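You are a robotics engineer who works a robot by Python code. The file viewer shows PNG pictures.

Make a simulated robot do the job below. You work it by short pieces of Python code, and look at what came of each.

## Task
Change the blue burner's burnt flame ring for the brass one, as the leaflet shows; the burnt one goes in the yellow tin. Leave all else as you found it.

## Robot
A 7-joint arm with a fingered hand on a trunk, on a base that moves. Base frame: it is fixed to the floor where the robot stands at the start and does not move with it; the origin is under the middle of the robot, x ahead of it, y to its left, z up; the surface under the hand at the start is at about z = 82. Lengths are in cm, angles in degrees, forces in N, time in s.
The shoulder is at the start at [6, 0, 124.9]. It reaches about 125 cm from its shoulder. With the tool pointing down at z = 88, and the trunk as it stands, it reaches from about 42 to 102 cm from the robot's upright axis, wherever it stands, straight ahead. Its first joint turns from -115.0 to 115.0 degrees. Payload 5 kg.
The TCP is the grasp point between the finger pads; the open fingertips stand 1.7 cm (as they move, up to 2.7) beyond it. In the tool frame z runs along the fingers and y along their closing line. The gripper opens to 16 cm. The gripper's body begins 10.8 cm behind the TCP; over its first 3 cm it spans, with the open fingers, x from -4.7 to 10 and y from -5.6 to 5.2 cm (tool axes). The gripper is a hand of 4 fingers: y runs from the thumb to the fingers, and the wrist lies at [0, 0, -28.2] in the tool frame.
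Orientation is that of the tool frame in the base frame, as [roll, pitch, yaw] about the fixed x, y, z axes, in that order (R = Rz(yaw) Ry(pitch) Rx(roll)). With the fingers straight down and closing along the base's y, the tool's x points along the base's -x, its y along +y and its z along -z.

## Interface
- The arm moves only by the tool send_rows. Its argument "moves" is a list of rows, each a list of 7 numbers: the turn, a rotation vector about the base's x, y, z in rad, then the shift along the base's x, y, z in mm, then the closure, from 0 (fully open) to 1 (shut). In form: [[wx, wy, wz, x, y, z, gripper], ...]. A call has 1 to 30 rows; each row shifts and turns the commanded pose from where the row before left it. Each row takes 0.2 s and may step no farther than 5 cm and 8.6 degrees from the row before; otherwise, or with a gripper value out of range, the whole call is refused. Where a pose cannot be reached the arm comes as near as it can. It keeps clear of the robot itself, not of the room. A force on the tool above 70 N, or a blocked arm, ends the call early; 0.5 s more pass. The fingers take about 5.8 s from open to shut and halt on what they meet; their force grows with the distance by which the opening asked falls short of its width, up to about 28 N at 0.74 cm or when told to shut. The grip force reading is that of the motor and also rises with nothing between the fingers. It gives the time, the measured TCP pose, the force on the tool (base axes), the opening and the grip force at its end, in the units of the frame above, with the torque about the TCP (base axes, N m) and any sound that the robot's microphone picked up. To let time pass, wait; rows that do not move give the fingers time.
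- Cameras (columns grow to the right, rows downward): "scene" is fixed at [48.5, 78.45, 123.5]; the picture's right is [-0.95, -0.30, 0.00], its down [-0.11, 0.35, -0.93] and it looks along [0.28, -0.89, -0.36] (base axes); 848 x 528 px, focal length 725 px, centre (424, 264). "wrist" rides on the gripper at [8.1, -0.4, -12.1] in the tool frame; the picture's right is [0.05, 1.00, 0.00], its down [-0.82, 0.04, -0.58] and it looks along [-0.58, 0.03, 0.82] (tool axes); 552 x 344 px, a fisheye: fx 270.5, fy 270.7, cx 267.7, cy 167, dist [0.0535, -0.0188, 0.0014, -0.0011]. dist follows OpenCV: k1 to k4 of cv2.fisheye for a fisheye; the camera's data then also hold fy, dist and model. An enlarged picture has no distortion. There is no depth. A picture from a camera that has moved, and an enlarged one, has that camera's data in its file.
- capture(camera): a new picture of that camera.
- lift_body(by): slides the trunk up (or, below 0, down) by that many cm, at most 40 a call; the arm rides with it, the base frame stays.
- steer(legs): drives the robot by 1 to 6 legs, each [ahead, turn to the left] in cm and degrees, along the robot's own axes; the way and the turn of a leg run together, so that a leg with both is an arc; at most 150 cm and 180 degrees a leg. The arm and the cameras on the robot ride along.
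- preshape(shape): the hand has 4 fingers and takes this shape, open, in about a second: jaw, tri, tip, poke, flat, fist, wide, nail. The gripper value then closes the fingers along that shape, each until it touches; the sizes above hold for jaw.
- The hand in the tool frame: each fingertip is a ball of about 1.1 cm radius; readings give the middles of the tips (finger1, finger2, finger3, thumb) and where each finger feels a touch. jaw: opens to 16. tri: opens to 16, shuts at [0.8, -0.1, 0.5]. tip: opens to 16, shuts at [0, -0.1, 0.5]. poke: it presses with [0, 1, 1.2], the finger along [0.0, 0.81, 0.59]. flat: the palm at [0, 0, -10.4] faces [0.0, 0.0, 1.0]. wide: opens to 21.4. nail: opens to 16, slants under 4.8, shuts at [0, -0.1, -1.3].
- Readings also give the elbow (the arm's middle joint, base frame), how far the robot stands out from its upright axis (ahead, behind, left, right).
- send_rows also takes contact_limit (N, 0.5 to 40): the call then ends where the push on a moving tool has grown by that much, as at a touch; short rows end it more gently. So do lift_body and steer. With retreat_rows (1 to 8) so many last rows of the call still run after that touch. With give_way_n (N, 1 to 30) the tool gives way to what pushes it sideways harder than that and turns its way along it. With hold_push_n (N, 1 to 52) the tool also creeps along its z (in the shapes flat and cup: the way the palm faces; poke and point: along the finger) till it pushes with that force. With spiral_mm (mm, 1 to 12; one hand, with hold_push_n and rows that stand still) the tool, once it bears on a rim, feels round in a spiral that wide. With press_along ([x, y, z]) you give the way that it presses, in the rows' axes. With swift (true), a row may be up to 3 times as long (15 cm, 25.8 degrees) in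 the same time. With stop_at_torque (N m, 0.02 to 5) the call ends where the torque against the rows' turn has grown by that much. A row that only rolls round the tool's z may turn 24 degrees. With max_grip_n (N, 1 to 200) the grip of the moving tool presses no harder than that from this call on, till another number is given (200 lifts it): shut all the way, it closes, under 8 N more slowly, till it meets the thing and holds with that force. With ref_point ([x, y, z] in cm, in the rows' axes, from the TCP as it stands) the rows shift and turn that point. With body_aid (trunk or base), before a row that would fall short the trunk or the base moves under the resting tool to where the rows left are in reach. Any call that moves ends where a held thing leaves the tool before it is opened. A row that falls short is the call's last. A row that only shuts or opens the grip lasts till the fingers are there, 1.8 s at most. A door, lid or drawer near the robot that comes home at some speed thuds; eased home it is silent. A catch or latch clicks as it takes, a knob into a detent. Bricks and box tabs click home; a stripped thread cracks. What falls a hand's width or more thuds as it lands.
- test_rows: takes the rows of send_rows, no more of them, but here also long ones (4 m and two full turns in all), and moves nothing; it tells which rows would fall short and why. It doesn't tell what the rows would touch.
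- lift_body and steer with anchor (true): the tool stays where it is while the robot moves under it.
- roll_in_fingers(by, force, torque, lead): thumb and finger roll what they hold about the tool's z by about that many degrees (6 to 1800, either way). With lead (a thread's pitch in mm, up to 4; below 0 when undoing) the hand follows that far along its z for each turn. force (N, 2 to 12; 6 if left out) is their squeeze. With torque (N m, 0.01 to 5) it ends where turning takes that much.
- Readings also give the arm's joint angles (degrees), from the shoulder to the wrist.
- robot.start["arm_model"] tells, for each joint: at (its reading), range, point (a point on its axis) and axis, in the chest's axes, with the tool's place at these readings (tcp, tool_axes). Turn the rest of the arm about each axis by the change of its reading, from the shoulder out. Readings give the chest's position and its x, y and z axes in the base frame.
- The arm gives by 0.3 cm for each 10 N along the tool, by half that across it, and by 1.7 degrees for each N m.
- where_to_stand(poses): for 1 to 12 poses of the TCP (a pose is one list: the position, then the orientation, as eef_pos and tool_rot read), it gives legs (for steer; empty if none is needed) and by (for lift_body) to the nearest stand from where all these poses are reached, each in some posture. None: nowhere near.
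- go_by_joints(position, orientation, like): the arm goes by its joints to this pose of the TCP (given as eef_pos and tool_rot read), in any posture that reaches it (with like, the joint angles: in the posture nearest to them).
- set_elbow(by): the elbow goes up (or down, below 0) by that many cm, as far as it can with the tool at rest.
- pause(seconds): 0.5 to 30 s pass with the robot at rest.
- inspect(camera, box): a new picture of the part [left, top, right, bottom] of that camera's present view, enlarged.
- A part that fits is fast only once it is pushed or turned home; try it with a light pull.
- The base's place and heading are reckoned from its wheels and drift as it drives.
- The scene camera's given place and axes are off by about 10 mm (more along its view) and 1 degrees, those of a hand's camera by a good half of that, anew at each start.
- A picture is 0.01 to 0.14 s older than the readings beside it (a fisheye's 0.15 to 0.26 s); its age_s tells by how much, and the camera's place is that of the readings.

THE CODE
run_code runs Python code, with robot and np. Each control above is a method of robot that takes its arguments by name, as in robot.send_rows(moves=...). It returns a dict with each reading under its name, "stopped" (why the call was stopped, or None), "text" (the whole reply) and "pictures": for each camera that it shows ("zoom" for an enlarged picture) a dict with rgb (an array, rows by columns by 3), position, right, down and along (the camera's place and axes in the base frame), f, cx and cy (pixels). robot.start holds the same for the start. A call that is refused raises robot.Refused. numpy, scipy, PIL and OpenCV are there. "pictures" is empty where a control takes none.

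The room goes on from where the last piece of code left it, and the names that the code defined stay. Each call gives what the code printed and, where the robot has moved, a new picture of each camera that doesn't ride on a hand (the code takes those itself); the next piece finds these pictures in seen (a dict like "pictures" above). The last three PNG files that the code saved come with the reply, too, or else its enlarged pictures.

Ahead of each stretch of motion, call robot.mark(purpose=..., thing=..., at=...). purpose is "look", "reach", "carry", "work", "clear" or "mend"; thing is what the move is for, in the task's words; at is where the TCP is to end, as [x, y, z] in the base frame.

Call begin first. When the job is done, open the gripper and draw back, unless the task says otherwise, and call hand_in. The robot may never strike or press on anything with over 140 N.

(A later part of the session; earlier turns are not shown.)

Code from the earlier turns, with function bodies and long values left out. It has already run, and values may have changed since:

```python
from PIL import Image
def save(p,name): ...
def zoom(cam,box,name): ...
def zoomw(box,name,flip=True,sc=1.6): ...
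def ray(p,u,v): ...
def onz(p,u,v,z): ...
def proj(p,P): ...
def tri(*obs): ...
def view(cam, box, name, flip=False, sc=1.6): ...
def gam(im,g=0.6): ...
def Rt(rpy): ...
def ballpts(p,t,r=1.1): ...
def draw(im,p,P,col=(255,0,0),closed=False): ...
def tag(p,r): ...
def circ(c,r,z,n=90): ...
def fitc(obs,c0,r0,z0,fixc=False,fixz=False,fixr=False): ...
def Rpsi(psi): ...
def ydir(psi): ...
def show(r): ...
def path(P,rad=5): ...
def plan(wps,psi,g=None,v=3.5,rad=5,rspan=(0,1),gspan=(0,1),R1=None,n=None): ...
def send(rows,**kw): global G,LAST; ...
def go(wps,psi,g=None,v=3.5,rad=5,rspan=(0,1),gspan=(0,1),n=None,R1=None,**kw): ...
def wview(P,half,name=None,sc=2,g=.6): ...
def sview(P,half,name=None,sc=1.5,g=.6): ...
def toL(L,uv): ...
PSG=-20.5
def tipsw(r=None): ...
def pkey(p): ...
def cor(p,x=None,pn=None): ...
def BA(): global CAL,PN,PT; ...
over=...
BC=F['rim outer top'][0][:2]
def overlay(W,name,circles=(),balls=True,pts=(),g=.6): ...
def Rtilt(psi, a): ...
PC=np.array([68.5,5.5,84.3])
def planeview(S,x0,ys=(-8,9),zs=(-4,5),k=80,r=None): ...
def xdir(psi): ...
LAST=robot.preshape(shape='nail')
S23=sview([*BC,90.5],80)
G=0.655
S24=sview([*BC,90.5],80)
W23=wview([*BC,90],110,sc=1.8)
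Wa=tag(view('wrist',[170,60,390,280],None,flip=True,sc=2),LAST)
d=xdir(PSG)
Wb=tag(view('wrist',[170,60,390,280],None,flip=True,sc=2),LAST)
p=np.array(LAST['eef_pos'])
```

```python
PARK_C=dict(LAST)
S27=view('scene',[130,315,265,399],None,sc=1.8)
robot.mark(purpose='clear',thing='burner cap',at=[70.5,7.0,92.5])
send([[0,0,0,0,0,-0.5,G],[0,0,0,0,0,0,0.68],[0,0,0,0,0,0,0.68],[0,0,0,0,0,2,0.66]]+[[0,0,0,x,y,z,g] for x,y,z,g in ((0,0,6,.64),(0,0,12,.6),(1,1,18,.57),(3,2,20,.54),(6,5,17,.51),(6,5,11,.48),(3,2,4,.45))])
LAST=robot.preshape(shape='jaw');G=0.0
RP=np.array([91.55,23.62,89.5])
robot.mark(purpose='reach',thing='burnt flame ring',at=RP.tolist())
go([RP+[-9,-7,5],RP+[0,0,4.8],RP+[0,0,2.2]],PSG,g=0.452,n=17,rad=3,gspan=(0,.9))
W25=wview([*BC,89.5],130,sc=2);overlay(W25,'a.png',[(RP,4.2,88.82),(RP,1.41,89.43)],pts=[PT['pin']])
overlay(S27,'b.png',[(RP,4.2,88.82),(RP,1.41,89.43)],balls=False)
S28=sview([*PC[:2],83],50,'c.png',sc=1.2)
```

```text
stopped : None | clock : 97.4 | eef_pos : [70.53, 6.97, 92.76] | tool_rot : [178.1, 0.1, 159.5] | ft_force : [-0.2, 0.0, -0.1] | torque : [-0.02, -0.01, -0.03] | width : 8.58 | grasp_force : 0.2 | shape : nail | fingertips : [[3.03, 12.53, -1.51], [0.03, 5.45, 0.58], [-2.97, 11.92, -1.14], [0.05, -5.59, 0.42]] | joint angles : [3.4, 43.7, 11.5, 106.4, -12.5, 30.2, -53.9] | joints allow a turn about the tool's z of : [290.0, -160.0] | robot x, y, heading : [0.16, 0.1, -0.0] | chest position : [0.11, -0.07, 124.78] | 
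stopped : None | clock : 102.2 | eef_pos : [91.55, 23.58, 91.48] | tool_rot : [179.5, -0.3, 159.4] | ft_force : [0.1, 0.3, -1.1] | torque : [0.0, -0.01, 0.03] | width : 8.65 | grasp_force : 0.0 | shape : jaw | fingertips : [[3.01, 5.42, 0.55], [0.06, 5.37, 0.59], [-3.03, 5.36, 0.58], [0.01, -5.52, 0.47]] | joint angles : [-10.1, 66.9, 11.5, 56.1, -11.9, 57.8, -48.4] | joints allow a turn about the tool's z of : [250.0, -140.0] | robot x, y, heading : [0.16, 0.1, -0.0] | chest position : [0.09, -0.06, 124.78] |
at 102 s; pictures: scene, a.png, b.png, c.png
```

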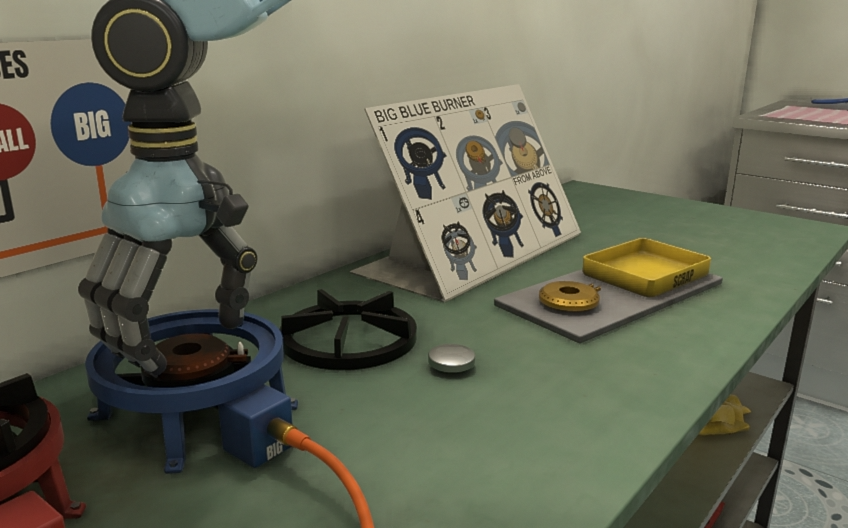

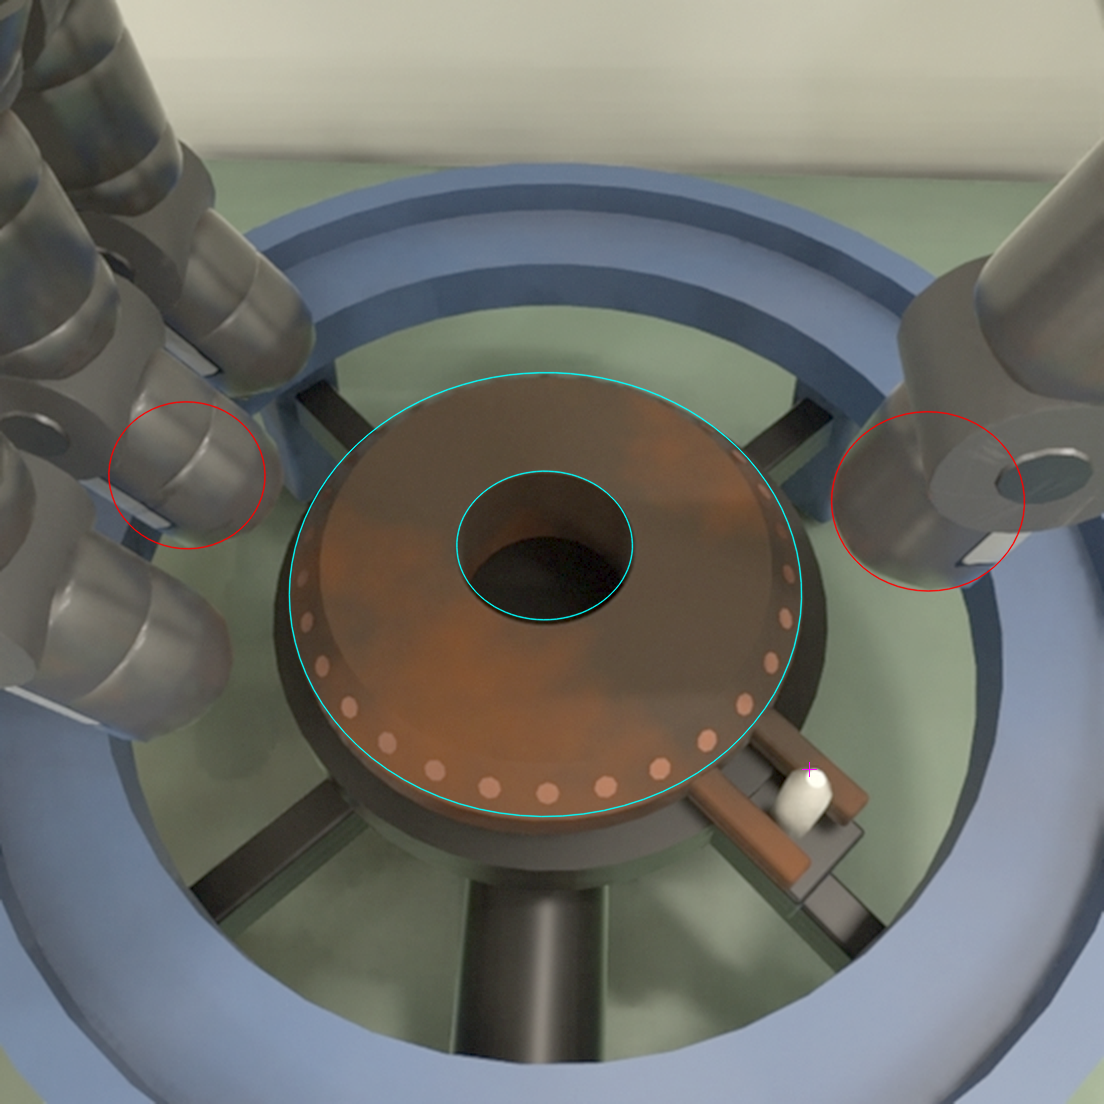

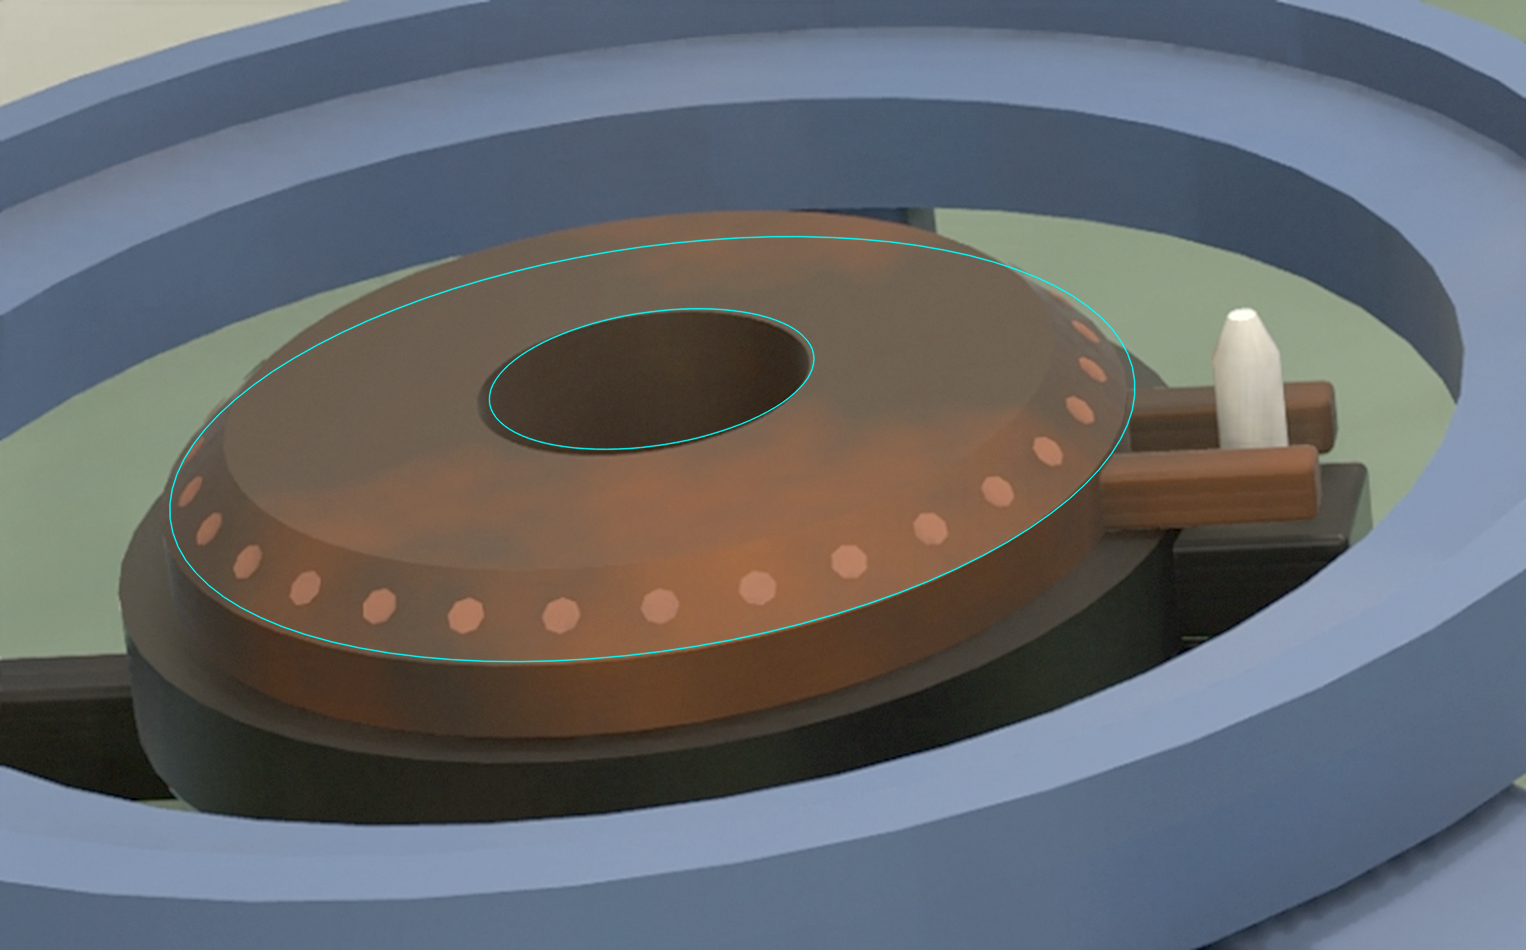

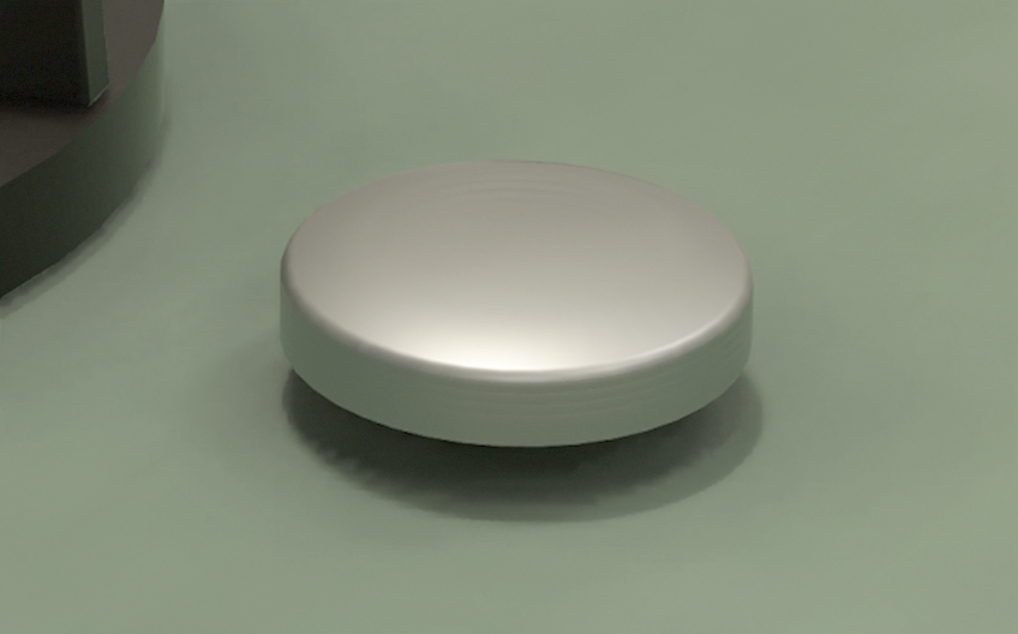

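```python
go([[91.55,23.6,89.35]],PSG,n=10,contact_limit=3,rspan=(0,.4))
print(tipsw())
W26=wview([*BC,89.5],150,sc=1.8);overlay(W26,'a.png',[(RP,4.2,88.82)],pts=[PT['pin']])
S29=sview([*BC,89.5],90,'b.png')
```

```text
stopped : stopped in row 10: the force on the tool changed by as much as was asked; the commanded pose now lies on the row's line, as far along as the tool got | clock : 104.7 | eef_pos : [91.53, 23.46, 89.61] | tool_rot : [-179.8, 0.3, 159.4] | ft_force : [-0.8, -2.6, 1.6] | torque : [0.09, 0.01, 0.02] | width : 8.65 | grasp_force : 0.1 | shape : jaw | fingertips : [[3.02, 5.42, 0.8], [0.06, 5.37, 0.59], [-3.02, 5.3, 0.63], [0.01, -5.52, 0.47]] | touch : [[3.66, 6.43, 0.62], None, [-3.46, 6.4, 0.58], None] | joint angles : [-10.6, 68.1, 10.8, 56.0, -12.4, 56.6, -47.8] | joints allow a turn about the tool's z of : [250.0, -140.0] | robot x, y, heading : [0.16, 0.1, -0.0] | chest position : [0.1, -0.07, 124.77] | stopped in row 10 : the force on the tool changed by as much as was asked; the commanded pose now lies on the row's line, as far along as the tool got | 
[[90.61 29.59 88.78]
 [93.37 28.5  89.  ]
 [96.22 27.36 88.98]
 [89.58 18.29 89.16]]
at 105 s; pictures: scene, a.png, b.png
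```

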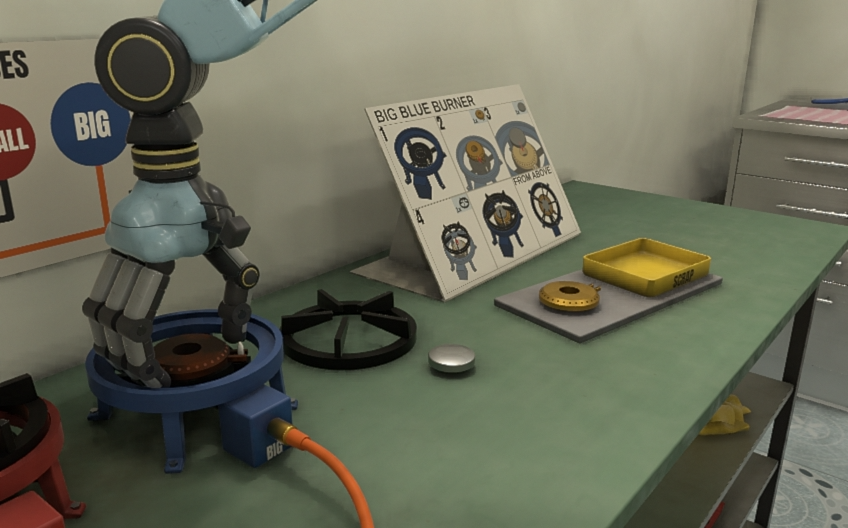

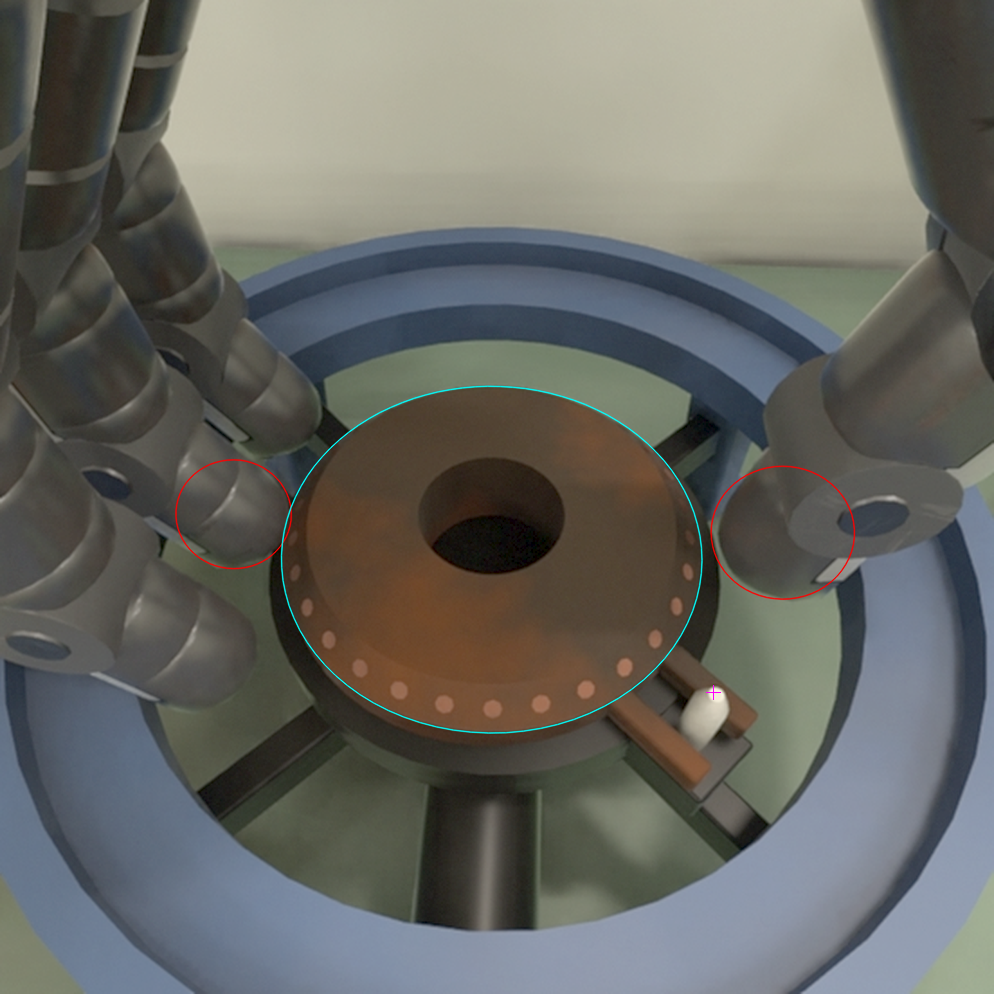

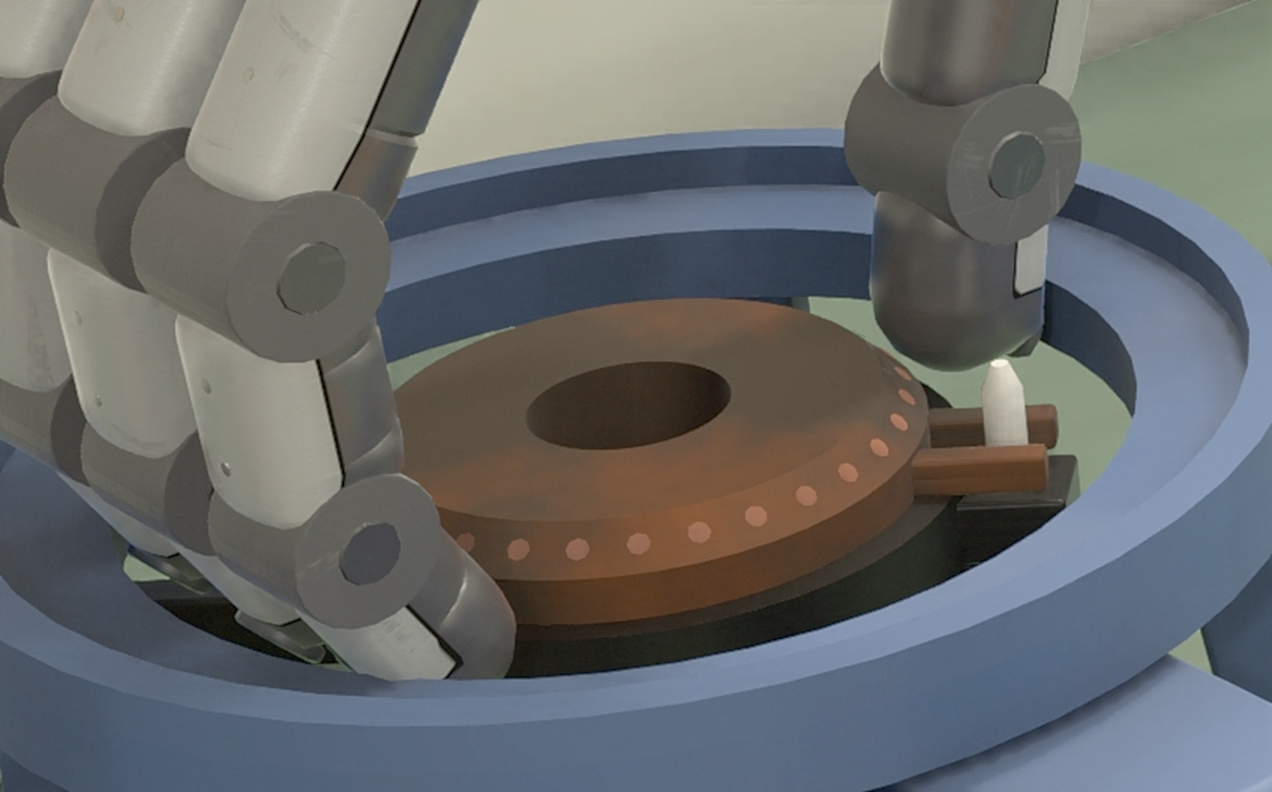

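```python
ax=np.cross(ydir(PSG),[0,0,1.])*np.radians(0.8)/2
send([[*map(float,ax),0,0,-1.2,0.46],[*map(float,ax),0,0,-.8,0.475],[0,0,0,0,0,0,0.475]]+[[0,0,0,0,0,0,1.0]]*4)
GRIP_R=dict(LAST);print(tipsw())
W27=wview([*BC,89.5],150,sc=1.8);overlay(W27,'a.png',[(RP,4.2,88.82)],pts=[PT['pin']],balls=False)
S30=sview([*BC,89.5],90,'b.png');over(S29,S30,'c.png')
```

```text
stopped : None | clock : 107.4 | eef_pos : [91.59, 23.71, 89.61] | tool_rot : [179.9, 0.0, 159.4] | ft_force : [0.0, -0.3, 5.3] | mean force : [-0.03, 0.25, 3.27] | torque : [-0.05, 0.03, 0.0] | width : 7.03 | grasp_force : 10.5 | shape : jaw | fingertips : [[2.96, 4.03, 0.61], [0.02, 4.99, 0.63], [-3.0, 4.09, 0.61], [0.06, -5.02, 0.42]] | touch : [[2.6, 3.42, 1.07], [0.06, 4.35, 1.2], [-2.63, 3.54, 1.14], [0.08, -4.39, 0.96]] | joint angles : [-10.5, 68.2, 11.1, 55.8, -12.2, 56.7, -48.0] | joints allow a turn about the tool's z of : [250.0, -140.0] | robot x, y, heading : [0.16, 0.1, -0.0] | chest position : [0.07, -0.07, 124.78] | 
[[90.24 28.52 89.01]
 [93.33 28.39 88.99]
 [95.84 26.48 89.01]
 [89.77 19.03 89.18]]
at 107 s; pictures: scene, a.png, b.png, c.png
```

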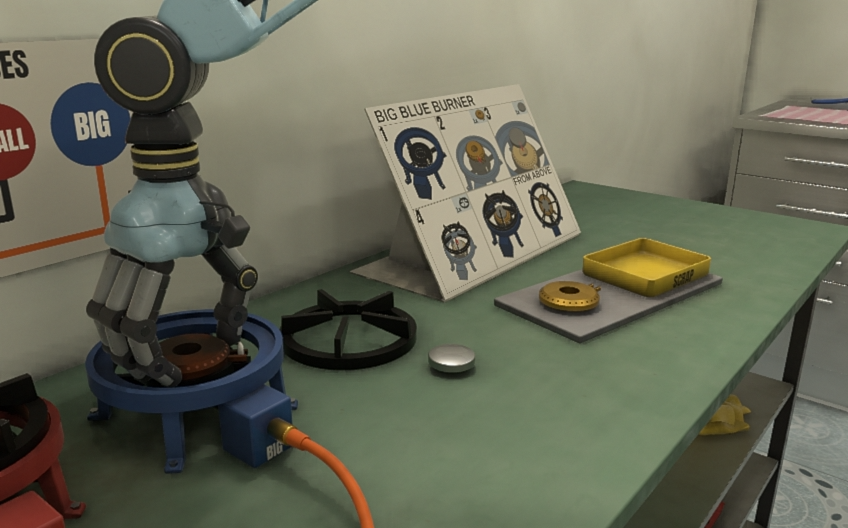

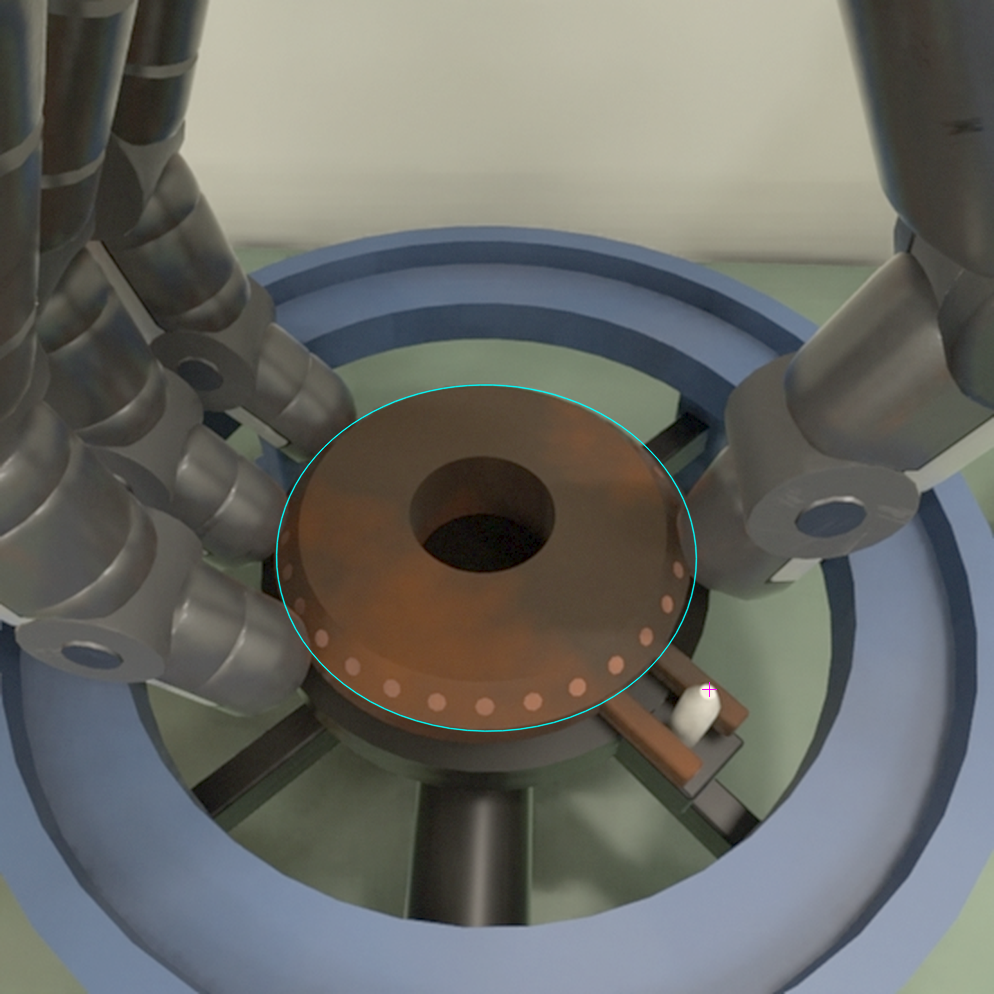

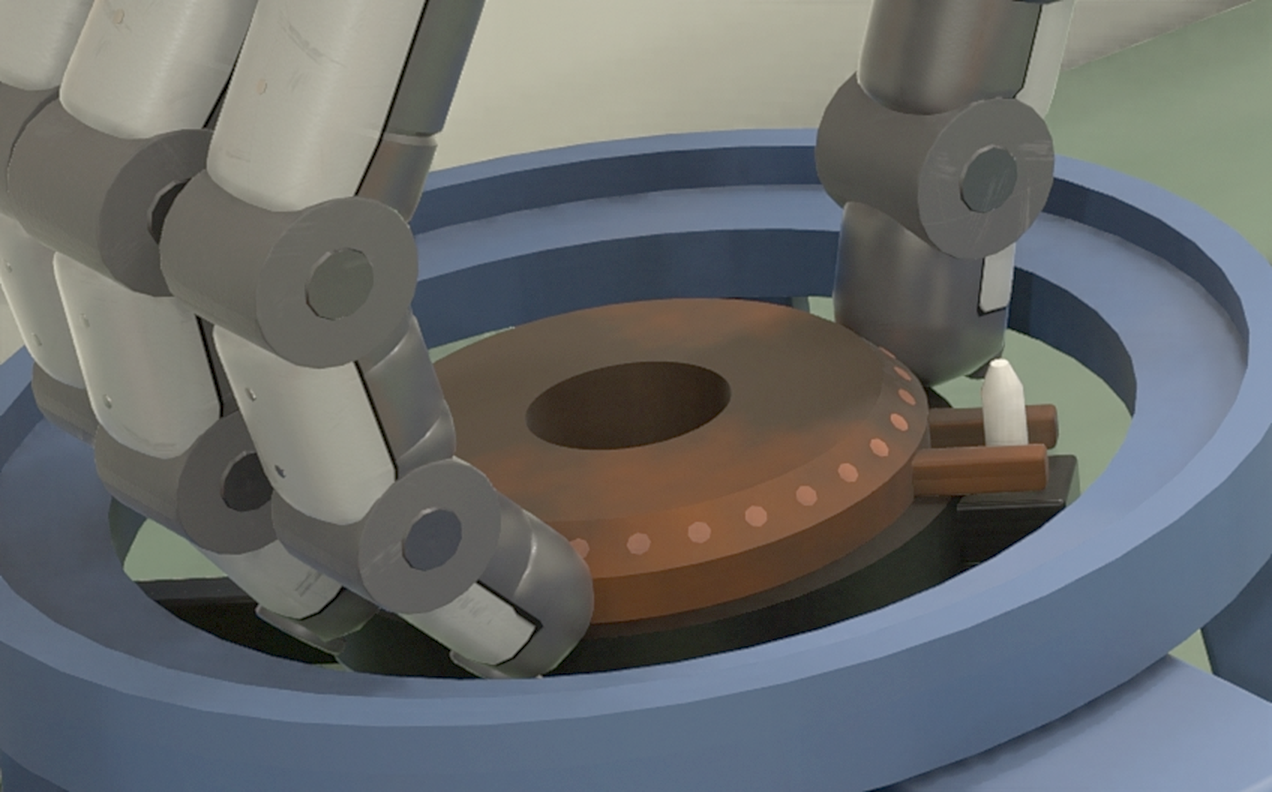

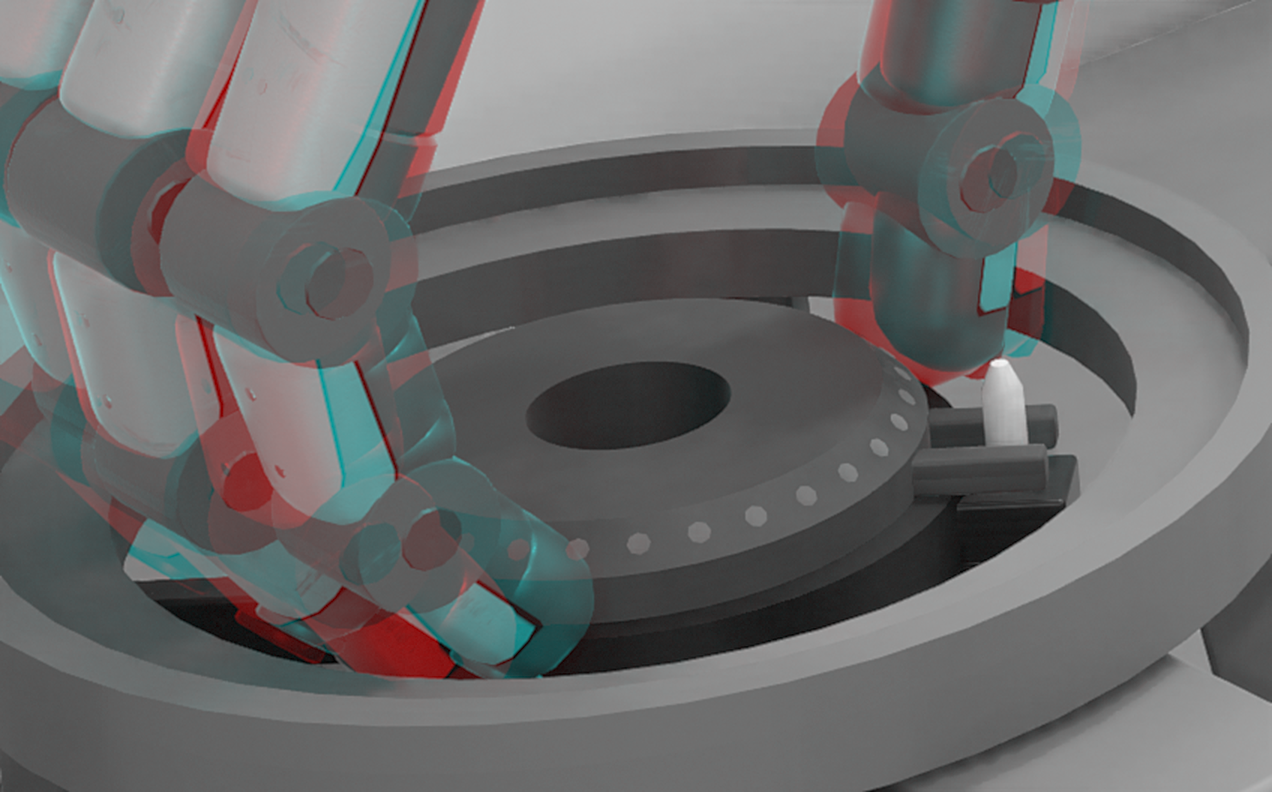

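```python
TIN=np.array([47.9,-31.5,85.5])
robot.mark(purpose='carry',thing='burnt flame ring, to the yellow tin',at=TIN.tolist())
send([[0,0,0,0,0,0.8,1.0]]*4+[[0,0,0,0,0,0,1.0]]*4)
S31=sview([*BC,89.5],90);over(S30,S31,'c.png')
```

```text
stopped : None | clock : 109.5 | eef_pos : [91.44, 23.68, 89.65] | tool_rot : [180.0, 0.0, 159.4] | ft_force : [0.9, 2.1, 0.8] | mean force : [1.37, 2.3, -0.6] | torque : [-0.11, 0.06, 0.0] | width : 6.76 | grasp_force : 27.5 | shape : jaw | fingertips : [[2.95, 4.05, 0.71], [0.01, 4.9, 0.63], [-2.98, 4.15, 0.73], [0.01, -4.84, 0.38]] | touch : [[2.56, 3.84, 1.59], [-0.05, 4.18, 1.03], [-2.56, 3.81, 1.73], [-0.03, -4.03, 0.9]] | joint angles : [-10.5, 68.1, 11.1, 56.0, -12.2, 56.8, -48.0] | joints allow a turn about the tool's z of : [250.0, -140.0] | robot x, y, heading : [0.16, 0.1, -0.0] | chest position : [0.12, -0.04, 124.78] |
at 110 s; pictures: scene, c.png
```

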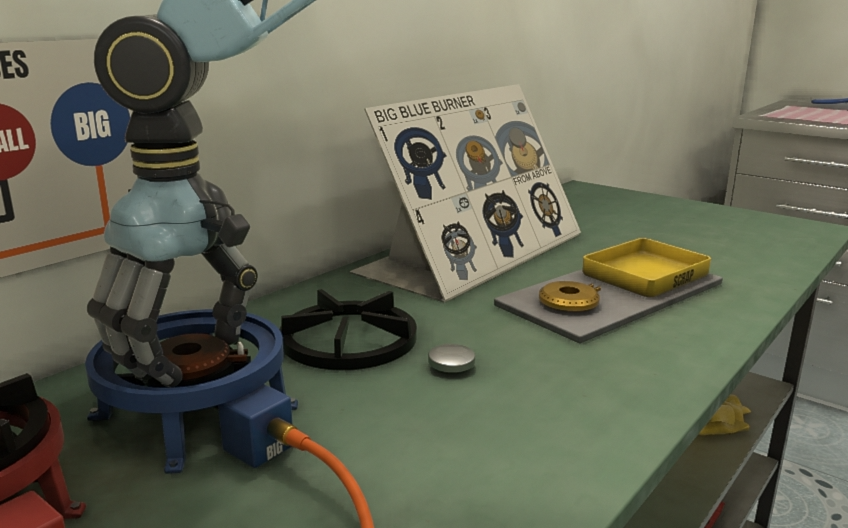

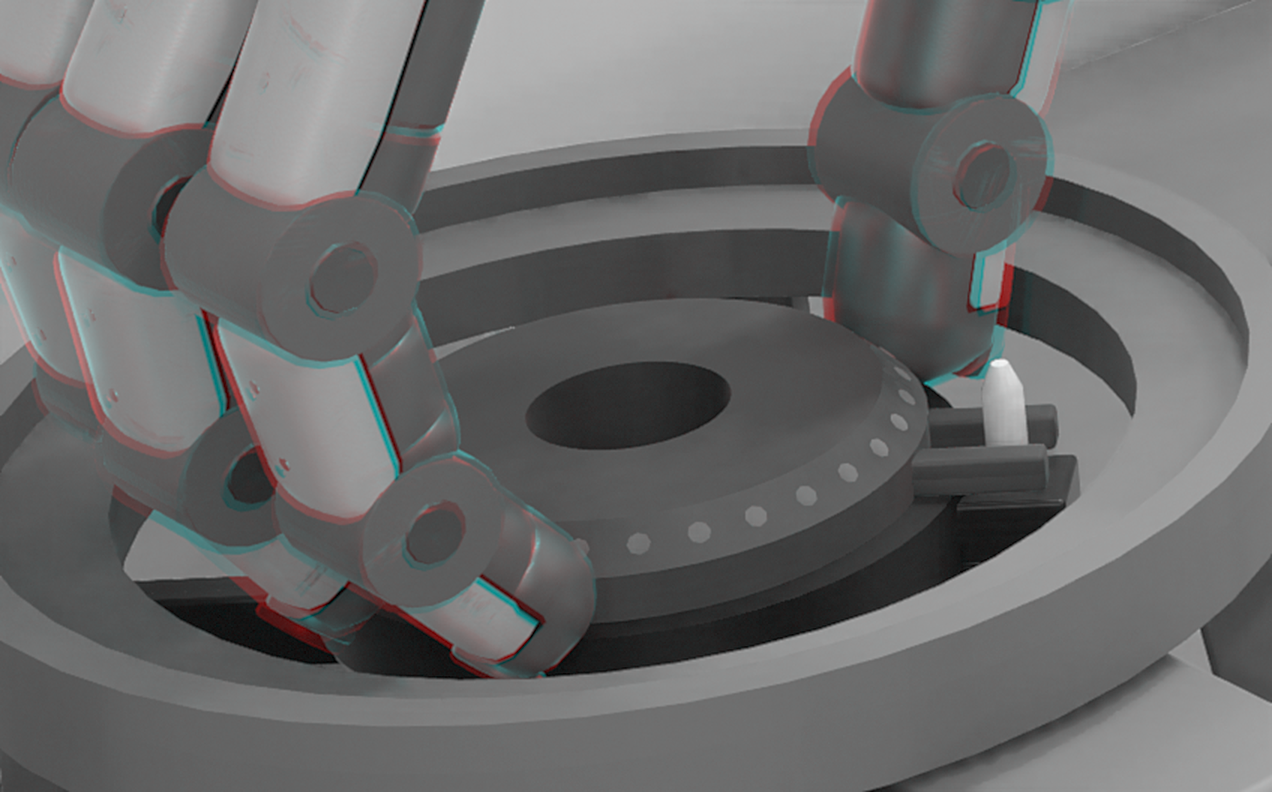

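```python
Wa=tag(view('wrist',[140,20,420,300],None,flip=True,sc=2),LAST)
send([[0,0,0,0,0,d,1.0] for d in (1,1.5,2,2,2,2,2,1.5)]+[[0,0,0,0,0,0,1.0]]*2)
Wb=tag(view('wrist',[140,20,420,300],None,flip=True,sc=2),LAST)
over(Wa,Wb,'a.png')
S32=sview([*BC,89.5],90,'b.png')
```

```text
stopped : None | clock : 112.0 | eef_pos : [91.52, 23.85, 91.23] | tool_rot : [179.0, 0.2, 159.4] | ft_force : [-0.2, 1.2, 2.3] | mean force : [0.05, 0.67, 0.96] | torque : [0.05, -0.05, 0.04] | width : 4.25 | grasp_force : 0.0 | shape : jaw | fingertips : [[2.99, 2.75, 0.69], [0.03, 3.5, 0.59], [-3.01, 2.97, 0.62], [-0.01, -3.39, 0.51]] | touch : [None, [-0.15, 3.48, 1.9], None, [0.63, -3.74, 1.81]] | joint angles : [-10.1, 66.8, 11.5, 56.8, -11.9, 56.8, -48.3] | joints allow a turn about the tool's z of : [250.0, -140.0] | robot x, y, heading : [0.16, 0.1, -0.0] | chest position : [0.1, -0.06, 124.78] |
at 112 s; pictures: scene, a.png, b.png
```

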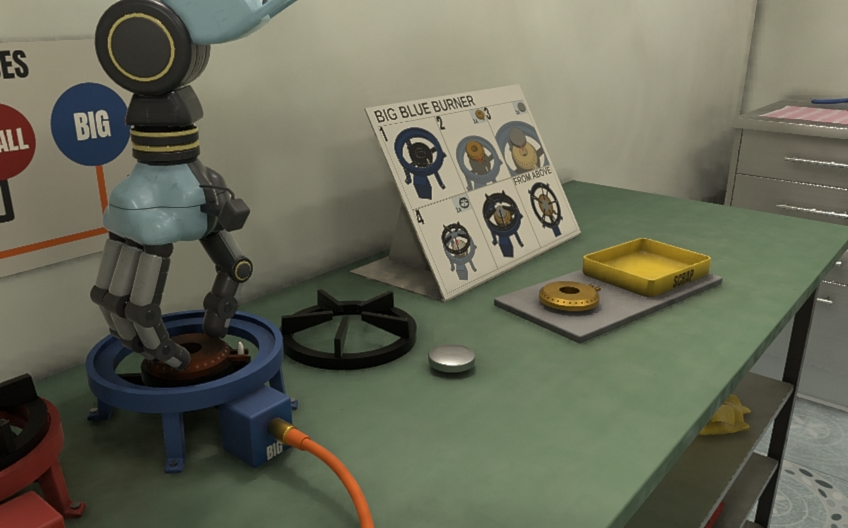

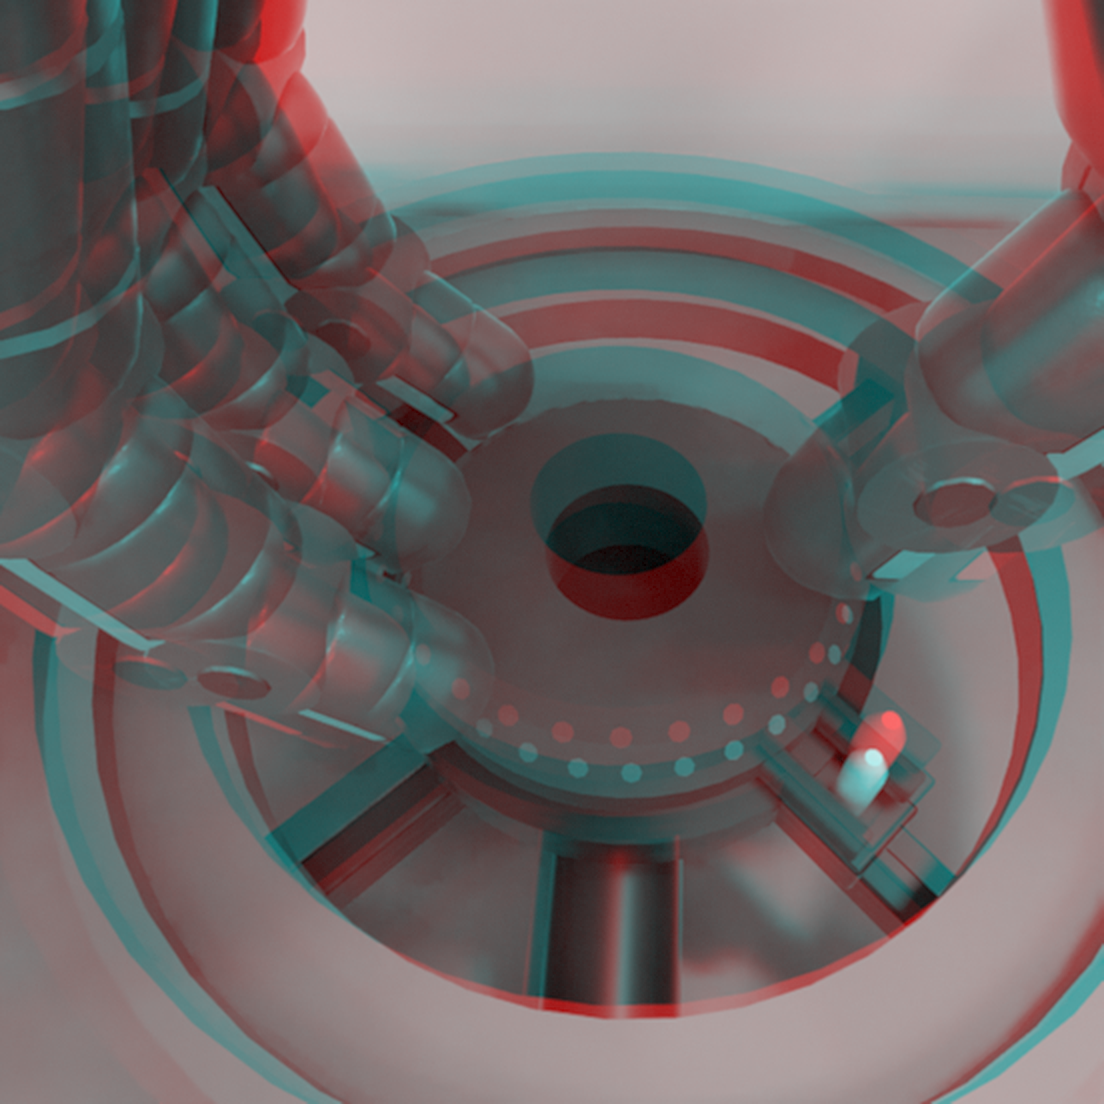

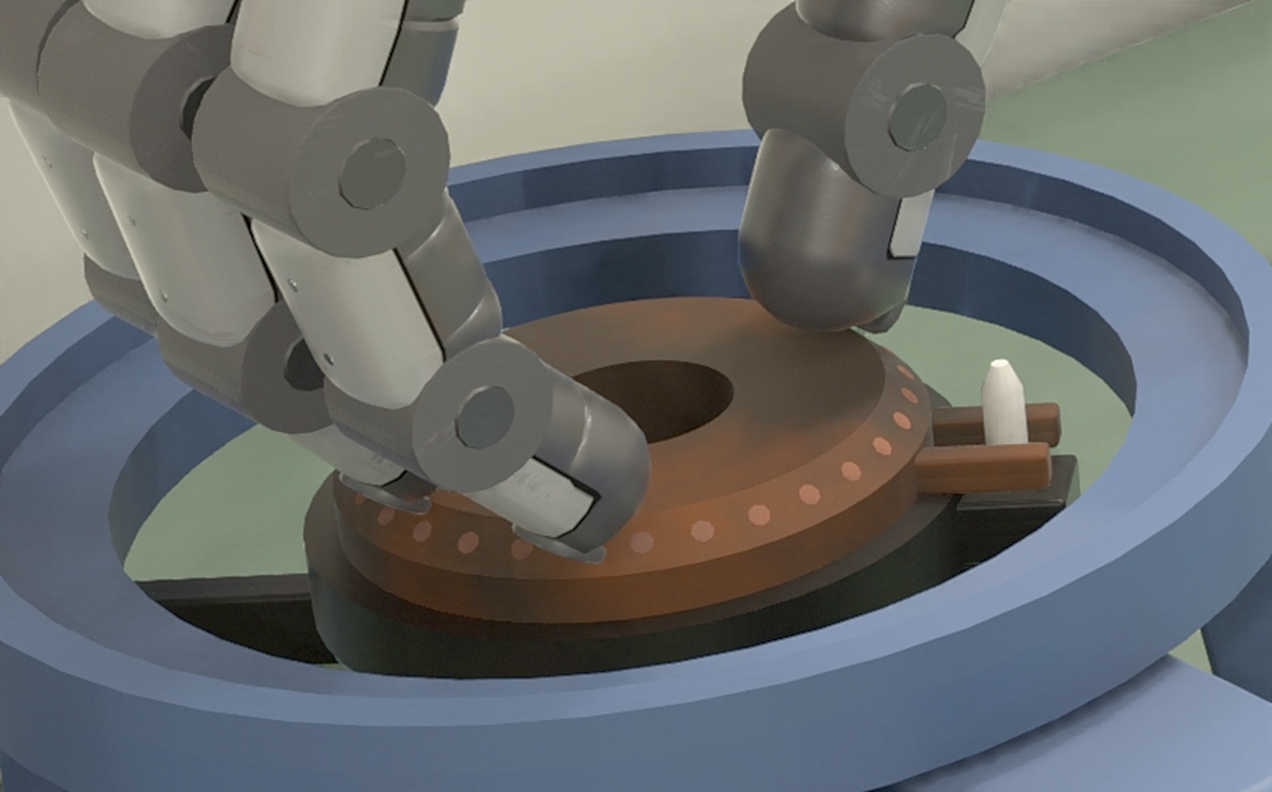

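```python
RP=np.array([91.55,23.55,89.3])
robot.mark(purpose='mend',thing='burnt flame ring, grip anew lower with a pinch',at=RP.tolist())
G=0.7
send([[0,0,0,0,0,z,g] for z,g in ((4,.68),(7,.65),(5,.62))])
LAST=robot.preshape(shape='tip');G=0.0
go([RP+[0,0,2.6]],None,R1=Rtilt(PSG,2.2),g=0.42,n=13)
go([RP],None,R1=Rtilt(PSG,2.2),g=0.45,gspan=(0,.2),n=8,contact_limit=8)
print(tipsw())
W28=wview([*BC,89.5],130,sc=1.8);overlay(W28,'a.png',[(RP,4.2,88.82)],pts=[PT['pin']])
S33=sview([*BC,89.5],90)
Image.fromarray(planeview(S33,0,zs=(-3,4))).save('b.png')
```

```text
stopped : None | clock : 113.1 | eef_pos : [91.44, 23.7, 92.59] | tool_rot : [179.1, 0.2, 159.4] | ft_force : [-0.8, -0.1, -0.1] | torque : [-0.02, 0.0, -0.02] | width : 5.97 | grasp_force : 0.0 | shape : jaw | fingertips : [[2.99, 4.07, 0.61], [0.0, 4.09, 0.56], [-3.04, 4.05, 0.48], [0.04, -4.25, 0.35]] | joint angles : [-10.0, 65.7, 11.5, 57.2, -11.8, 57.6, -48.3] | joints allow a turn about the tool's z of : [250.0, -140.0] | robot x, y, heading : [0.16, 0.1, -0.0] | chest position : [0.12, -0.05, 124.77] | 
stopped : None | clock : 117.5 | eef_pos : [91.56, 23.49, 92.04] | tool_rot : [178.2, -0.1, 159.4] | ft_force : [0.3, 0.6, 0.3] | torque : [-0.03, 0.0, 0.01] | width : 9.21 | grasp_force : 0.0 | shape : tip | fingertips : [[3.06, 12.08, -1.09], [0.0, 5.65, 0.55], [-3.0, 12.54, -1.49], [-0.03, -5.87, 0.46]] | joint angles : [-9.3, 66.1, 12.1, 57.4, -11.4, 56.5, -49.0] | joints allow a turn about the tool's z of : [250.0, -140.0] | robot x, y, heading : [0.16, 0.1, -0.0] | chest position : [0.11, -0.06, 124.78] | 
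stopped : None | clock : 119.6 | eef_pos : [91.45, 23.47, 89.17] | tool_rot : [177.8, 0.3, 159.4] | ft_force : [1.0, 0.0, 1.3] | torque : [-0.03, 0.0, 0.0] | width : 8.88 | grasp_force : 0.0 | shape : tip | fingertips : [[2.97, 12.53, -1.51], [0.0, 5.51, 0.64], [-3.01, 12.28, -1.32], [-0.06, -5.79, 0.43]] | touch : [None, [0.06, 4.7, 1.22], None, [0.1, -4.7, 0.85]] | joint angles : [-9.4, 67.8, 11.9, 57.5, -11.6, 54.3, -48.9] | joints allow a turn about the tool's z of : [250.0, -140.0] | robot x, y, heading : [0.16, 0.1, -0.0] | chest position : [0.1, -0.06, 124.78] | 
[[93.05 36.18 91.14]
 [93.4  28.65 88.74]
 [98.56 33.85 90.98]
 [89.48 18.05 88.52]]
at 120 s; pictures: scene, a.png, b.png
```

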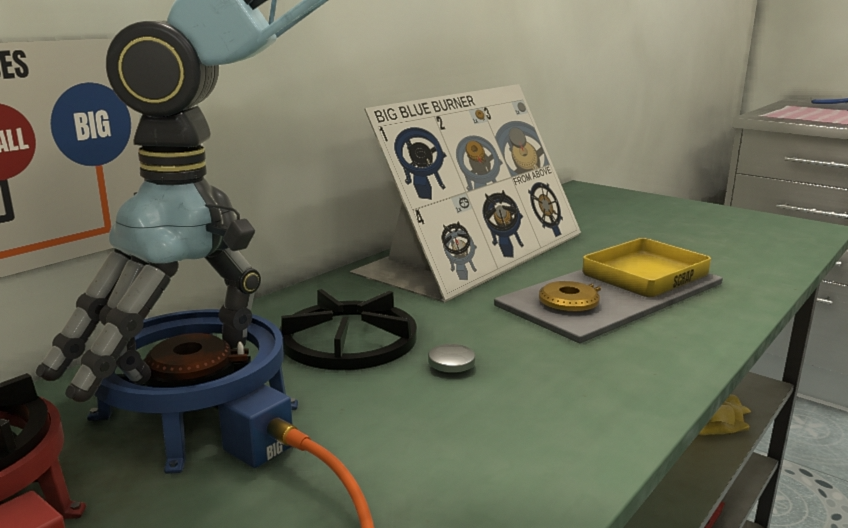

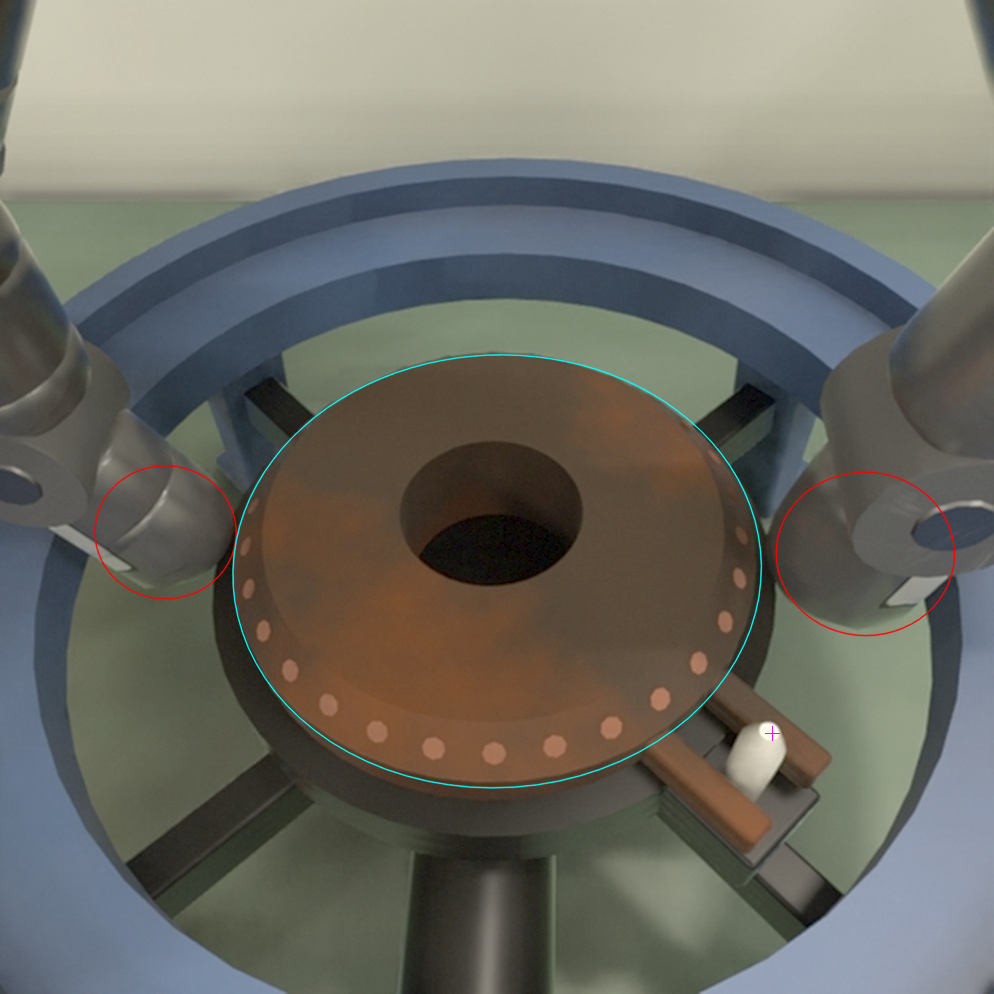

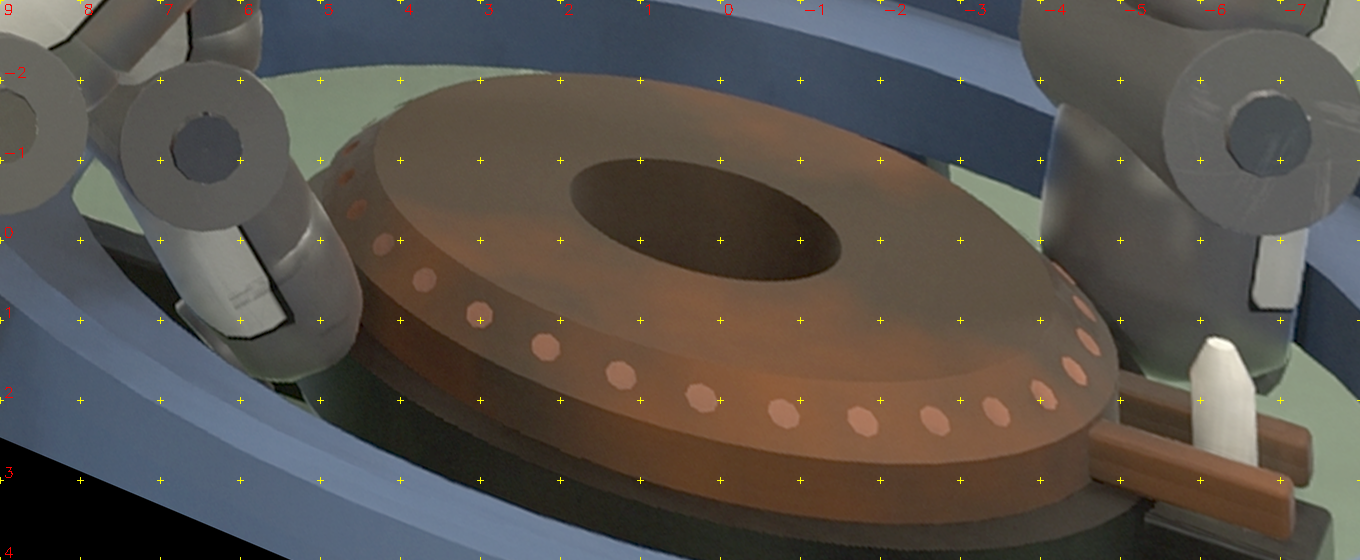

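```python
ax=-np.cross(ydir(PSG),[0,0,1.])*np.radians(0.9)/2
send([[*map(float,ax),0,0,0.6,0.46],[*map(float,ax),0,0,.5,0.475],[0,0,0,0,0,0,0.475]]+[[0,0,0,0,0,0,1.0]]*5)
GRIP_R=dict(LAST);print(tipsw())
W29=wview([*BC,89.5],130,sc=1.8);overlay(W29,'a.png',[(RP,4.2,88.82)],pts=[PT['pin']],balls=False)
S34=sview([*BC,89.5],90);over(S33,S34,'c.png')
Image.fromarray(planeview(S34,0,zs=(-3,4))).save('b.png')
```

```text
stopped : None | clock : 121.4 | eef_pos : [91.66, 23.53, 89.49] | tool_rot : [178.5, 0.3, 160.0] | ft_force : [-0.1, -0.3, 4.1] | mean force : [0.39, -0.58, 4.42] | torque : [0.01, -0.06, 0.02] | width : 8.07 | grasp_force : 4.5 | shape : tip | fingertips : [[3.01, 11.61, -0.86], [-0.01, 5.02, 0.69], [-3.08, 11.63, -0.78], [-0.06, -5.41, 0.42]] | touch : [None, [0.07, 4.62, 1.39], None, [0.17, -4.67, 1.18]] | joint angles : [-9.7, 67.9, 11.7, 56.9, -11.9, 55.2, -49.1] | joints allow a turn about the tool's z of : [250.0, -140.0] | robot x, y, heading : [0.16, 0.1, -0.0] | chest position : [0.07, -0.08, 124.78] | 
[[92.79 35.45 90.64]
 [93.39 28.26 88.93]
 [98.52 33.38 90.59]
 [89.87 18.44 88.93]]
at 121 s; pictures: scene, a.png, c.png, b.png
```

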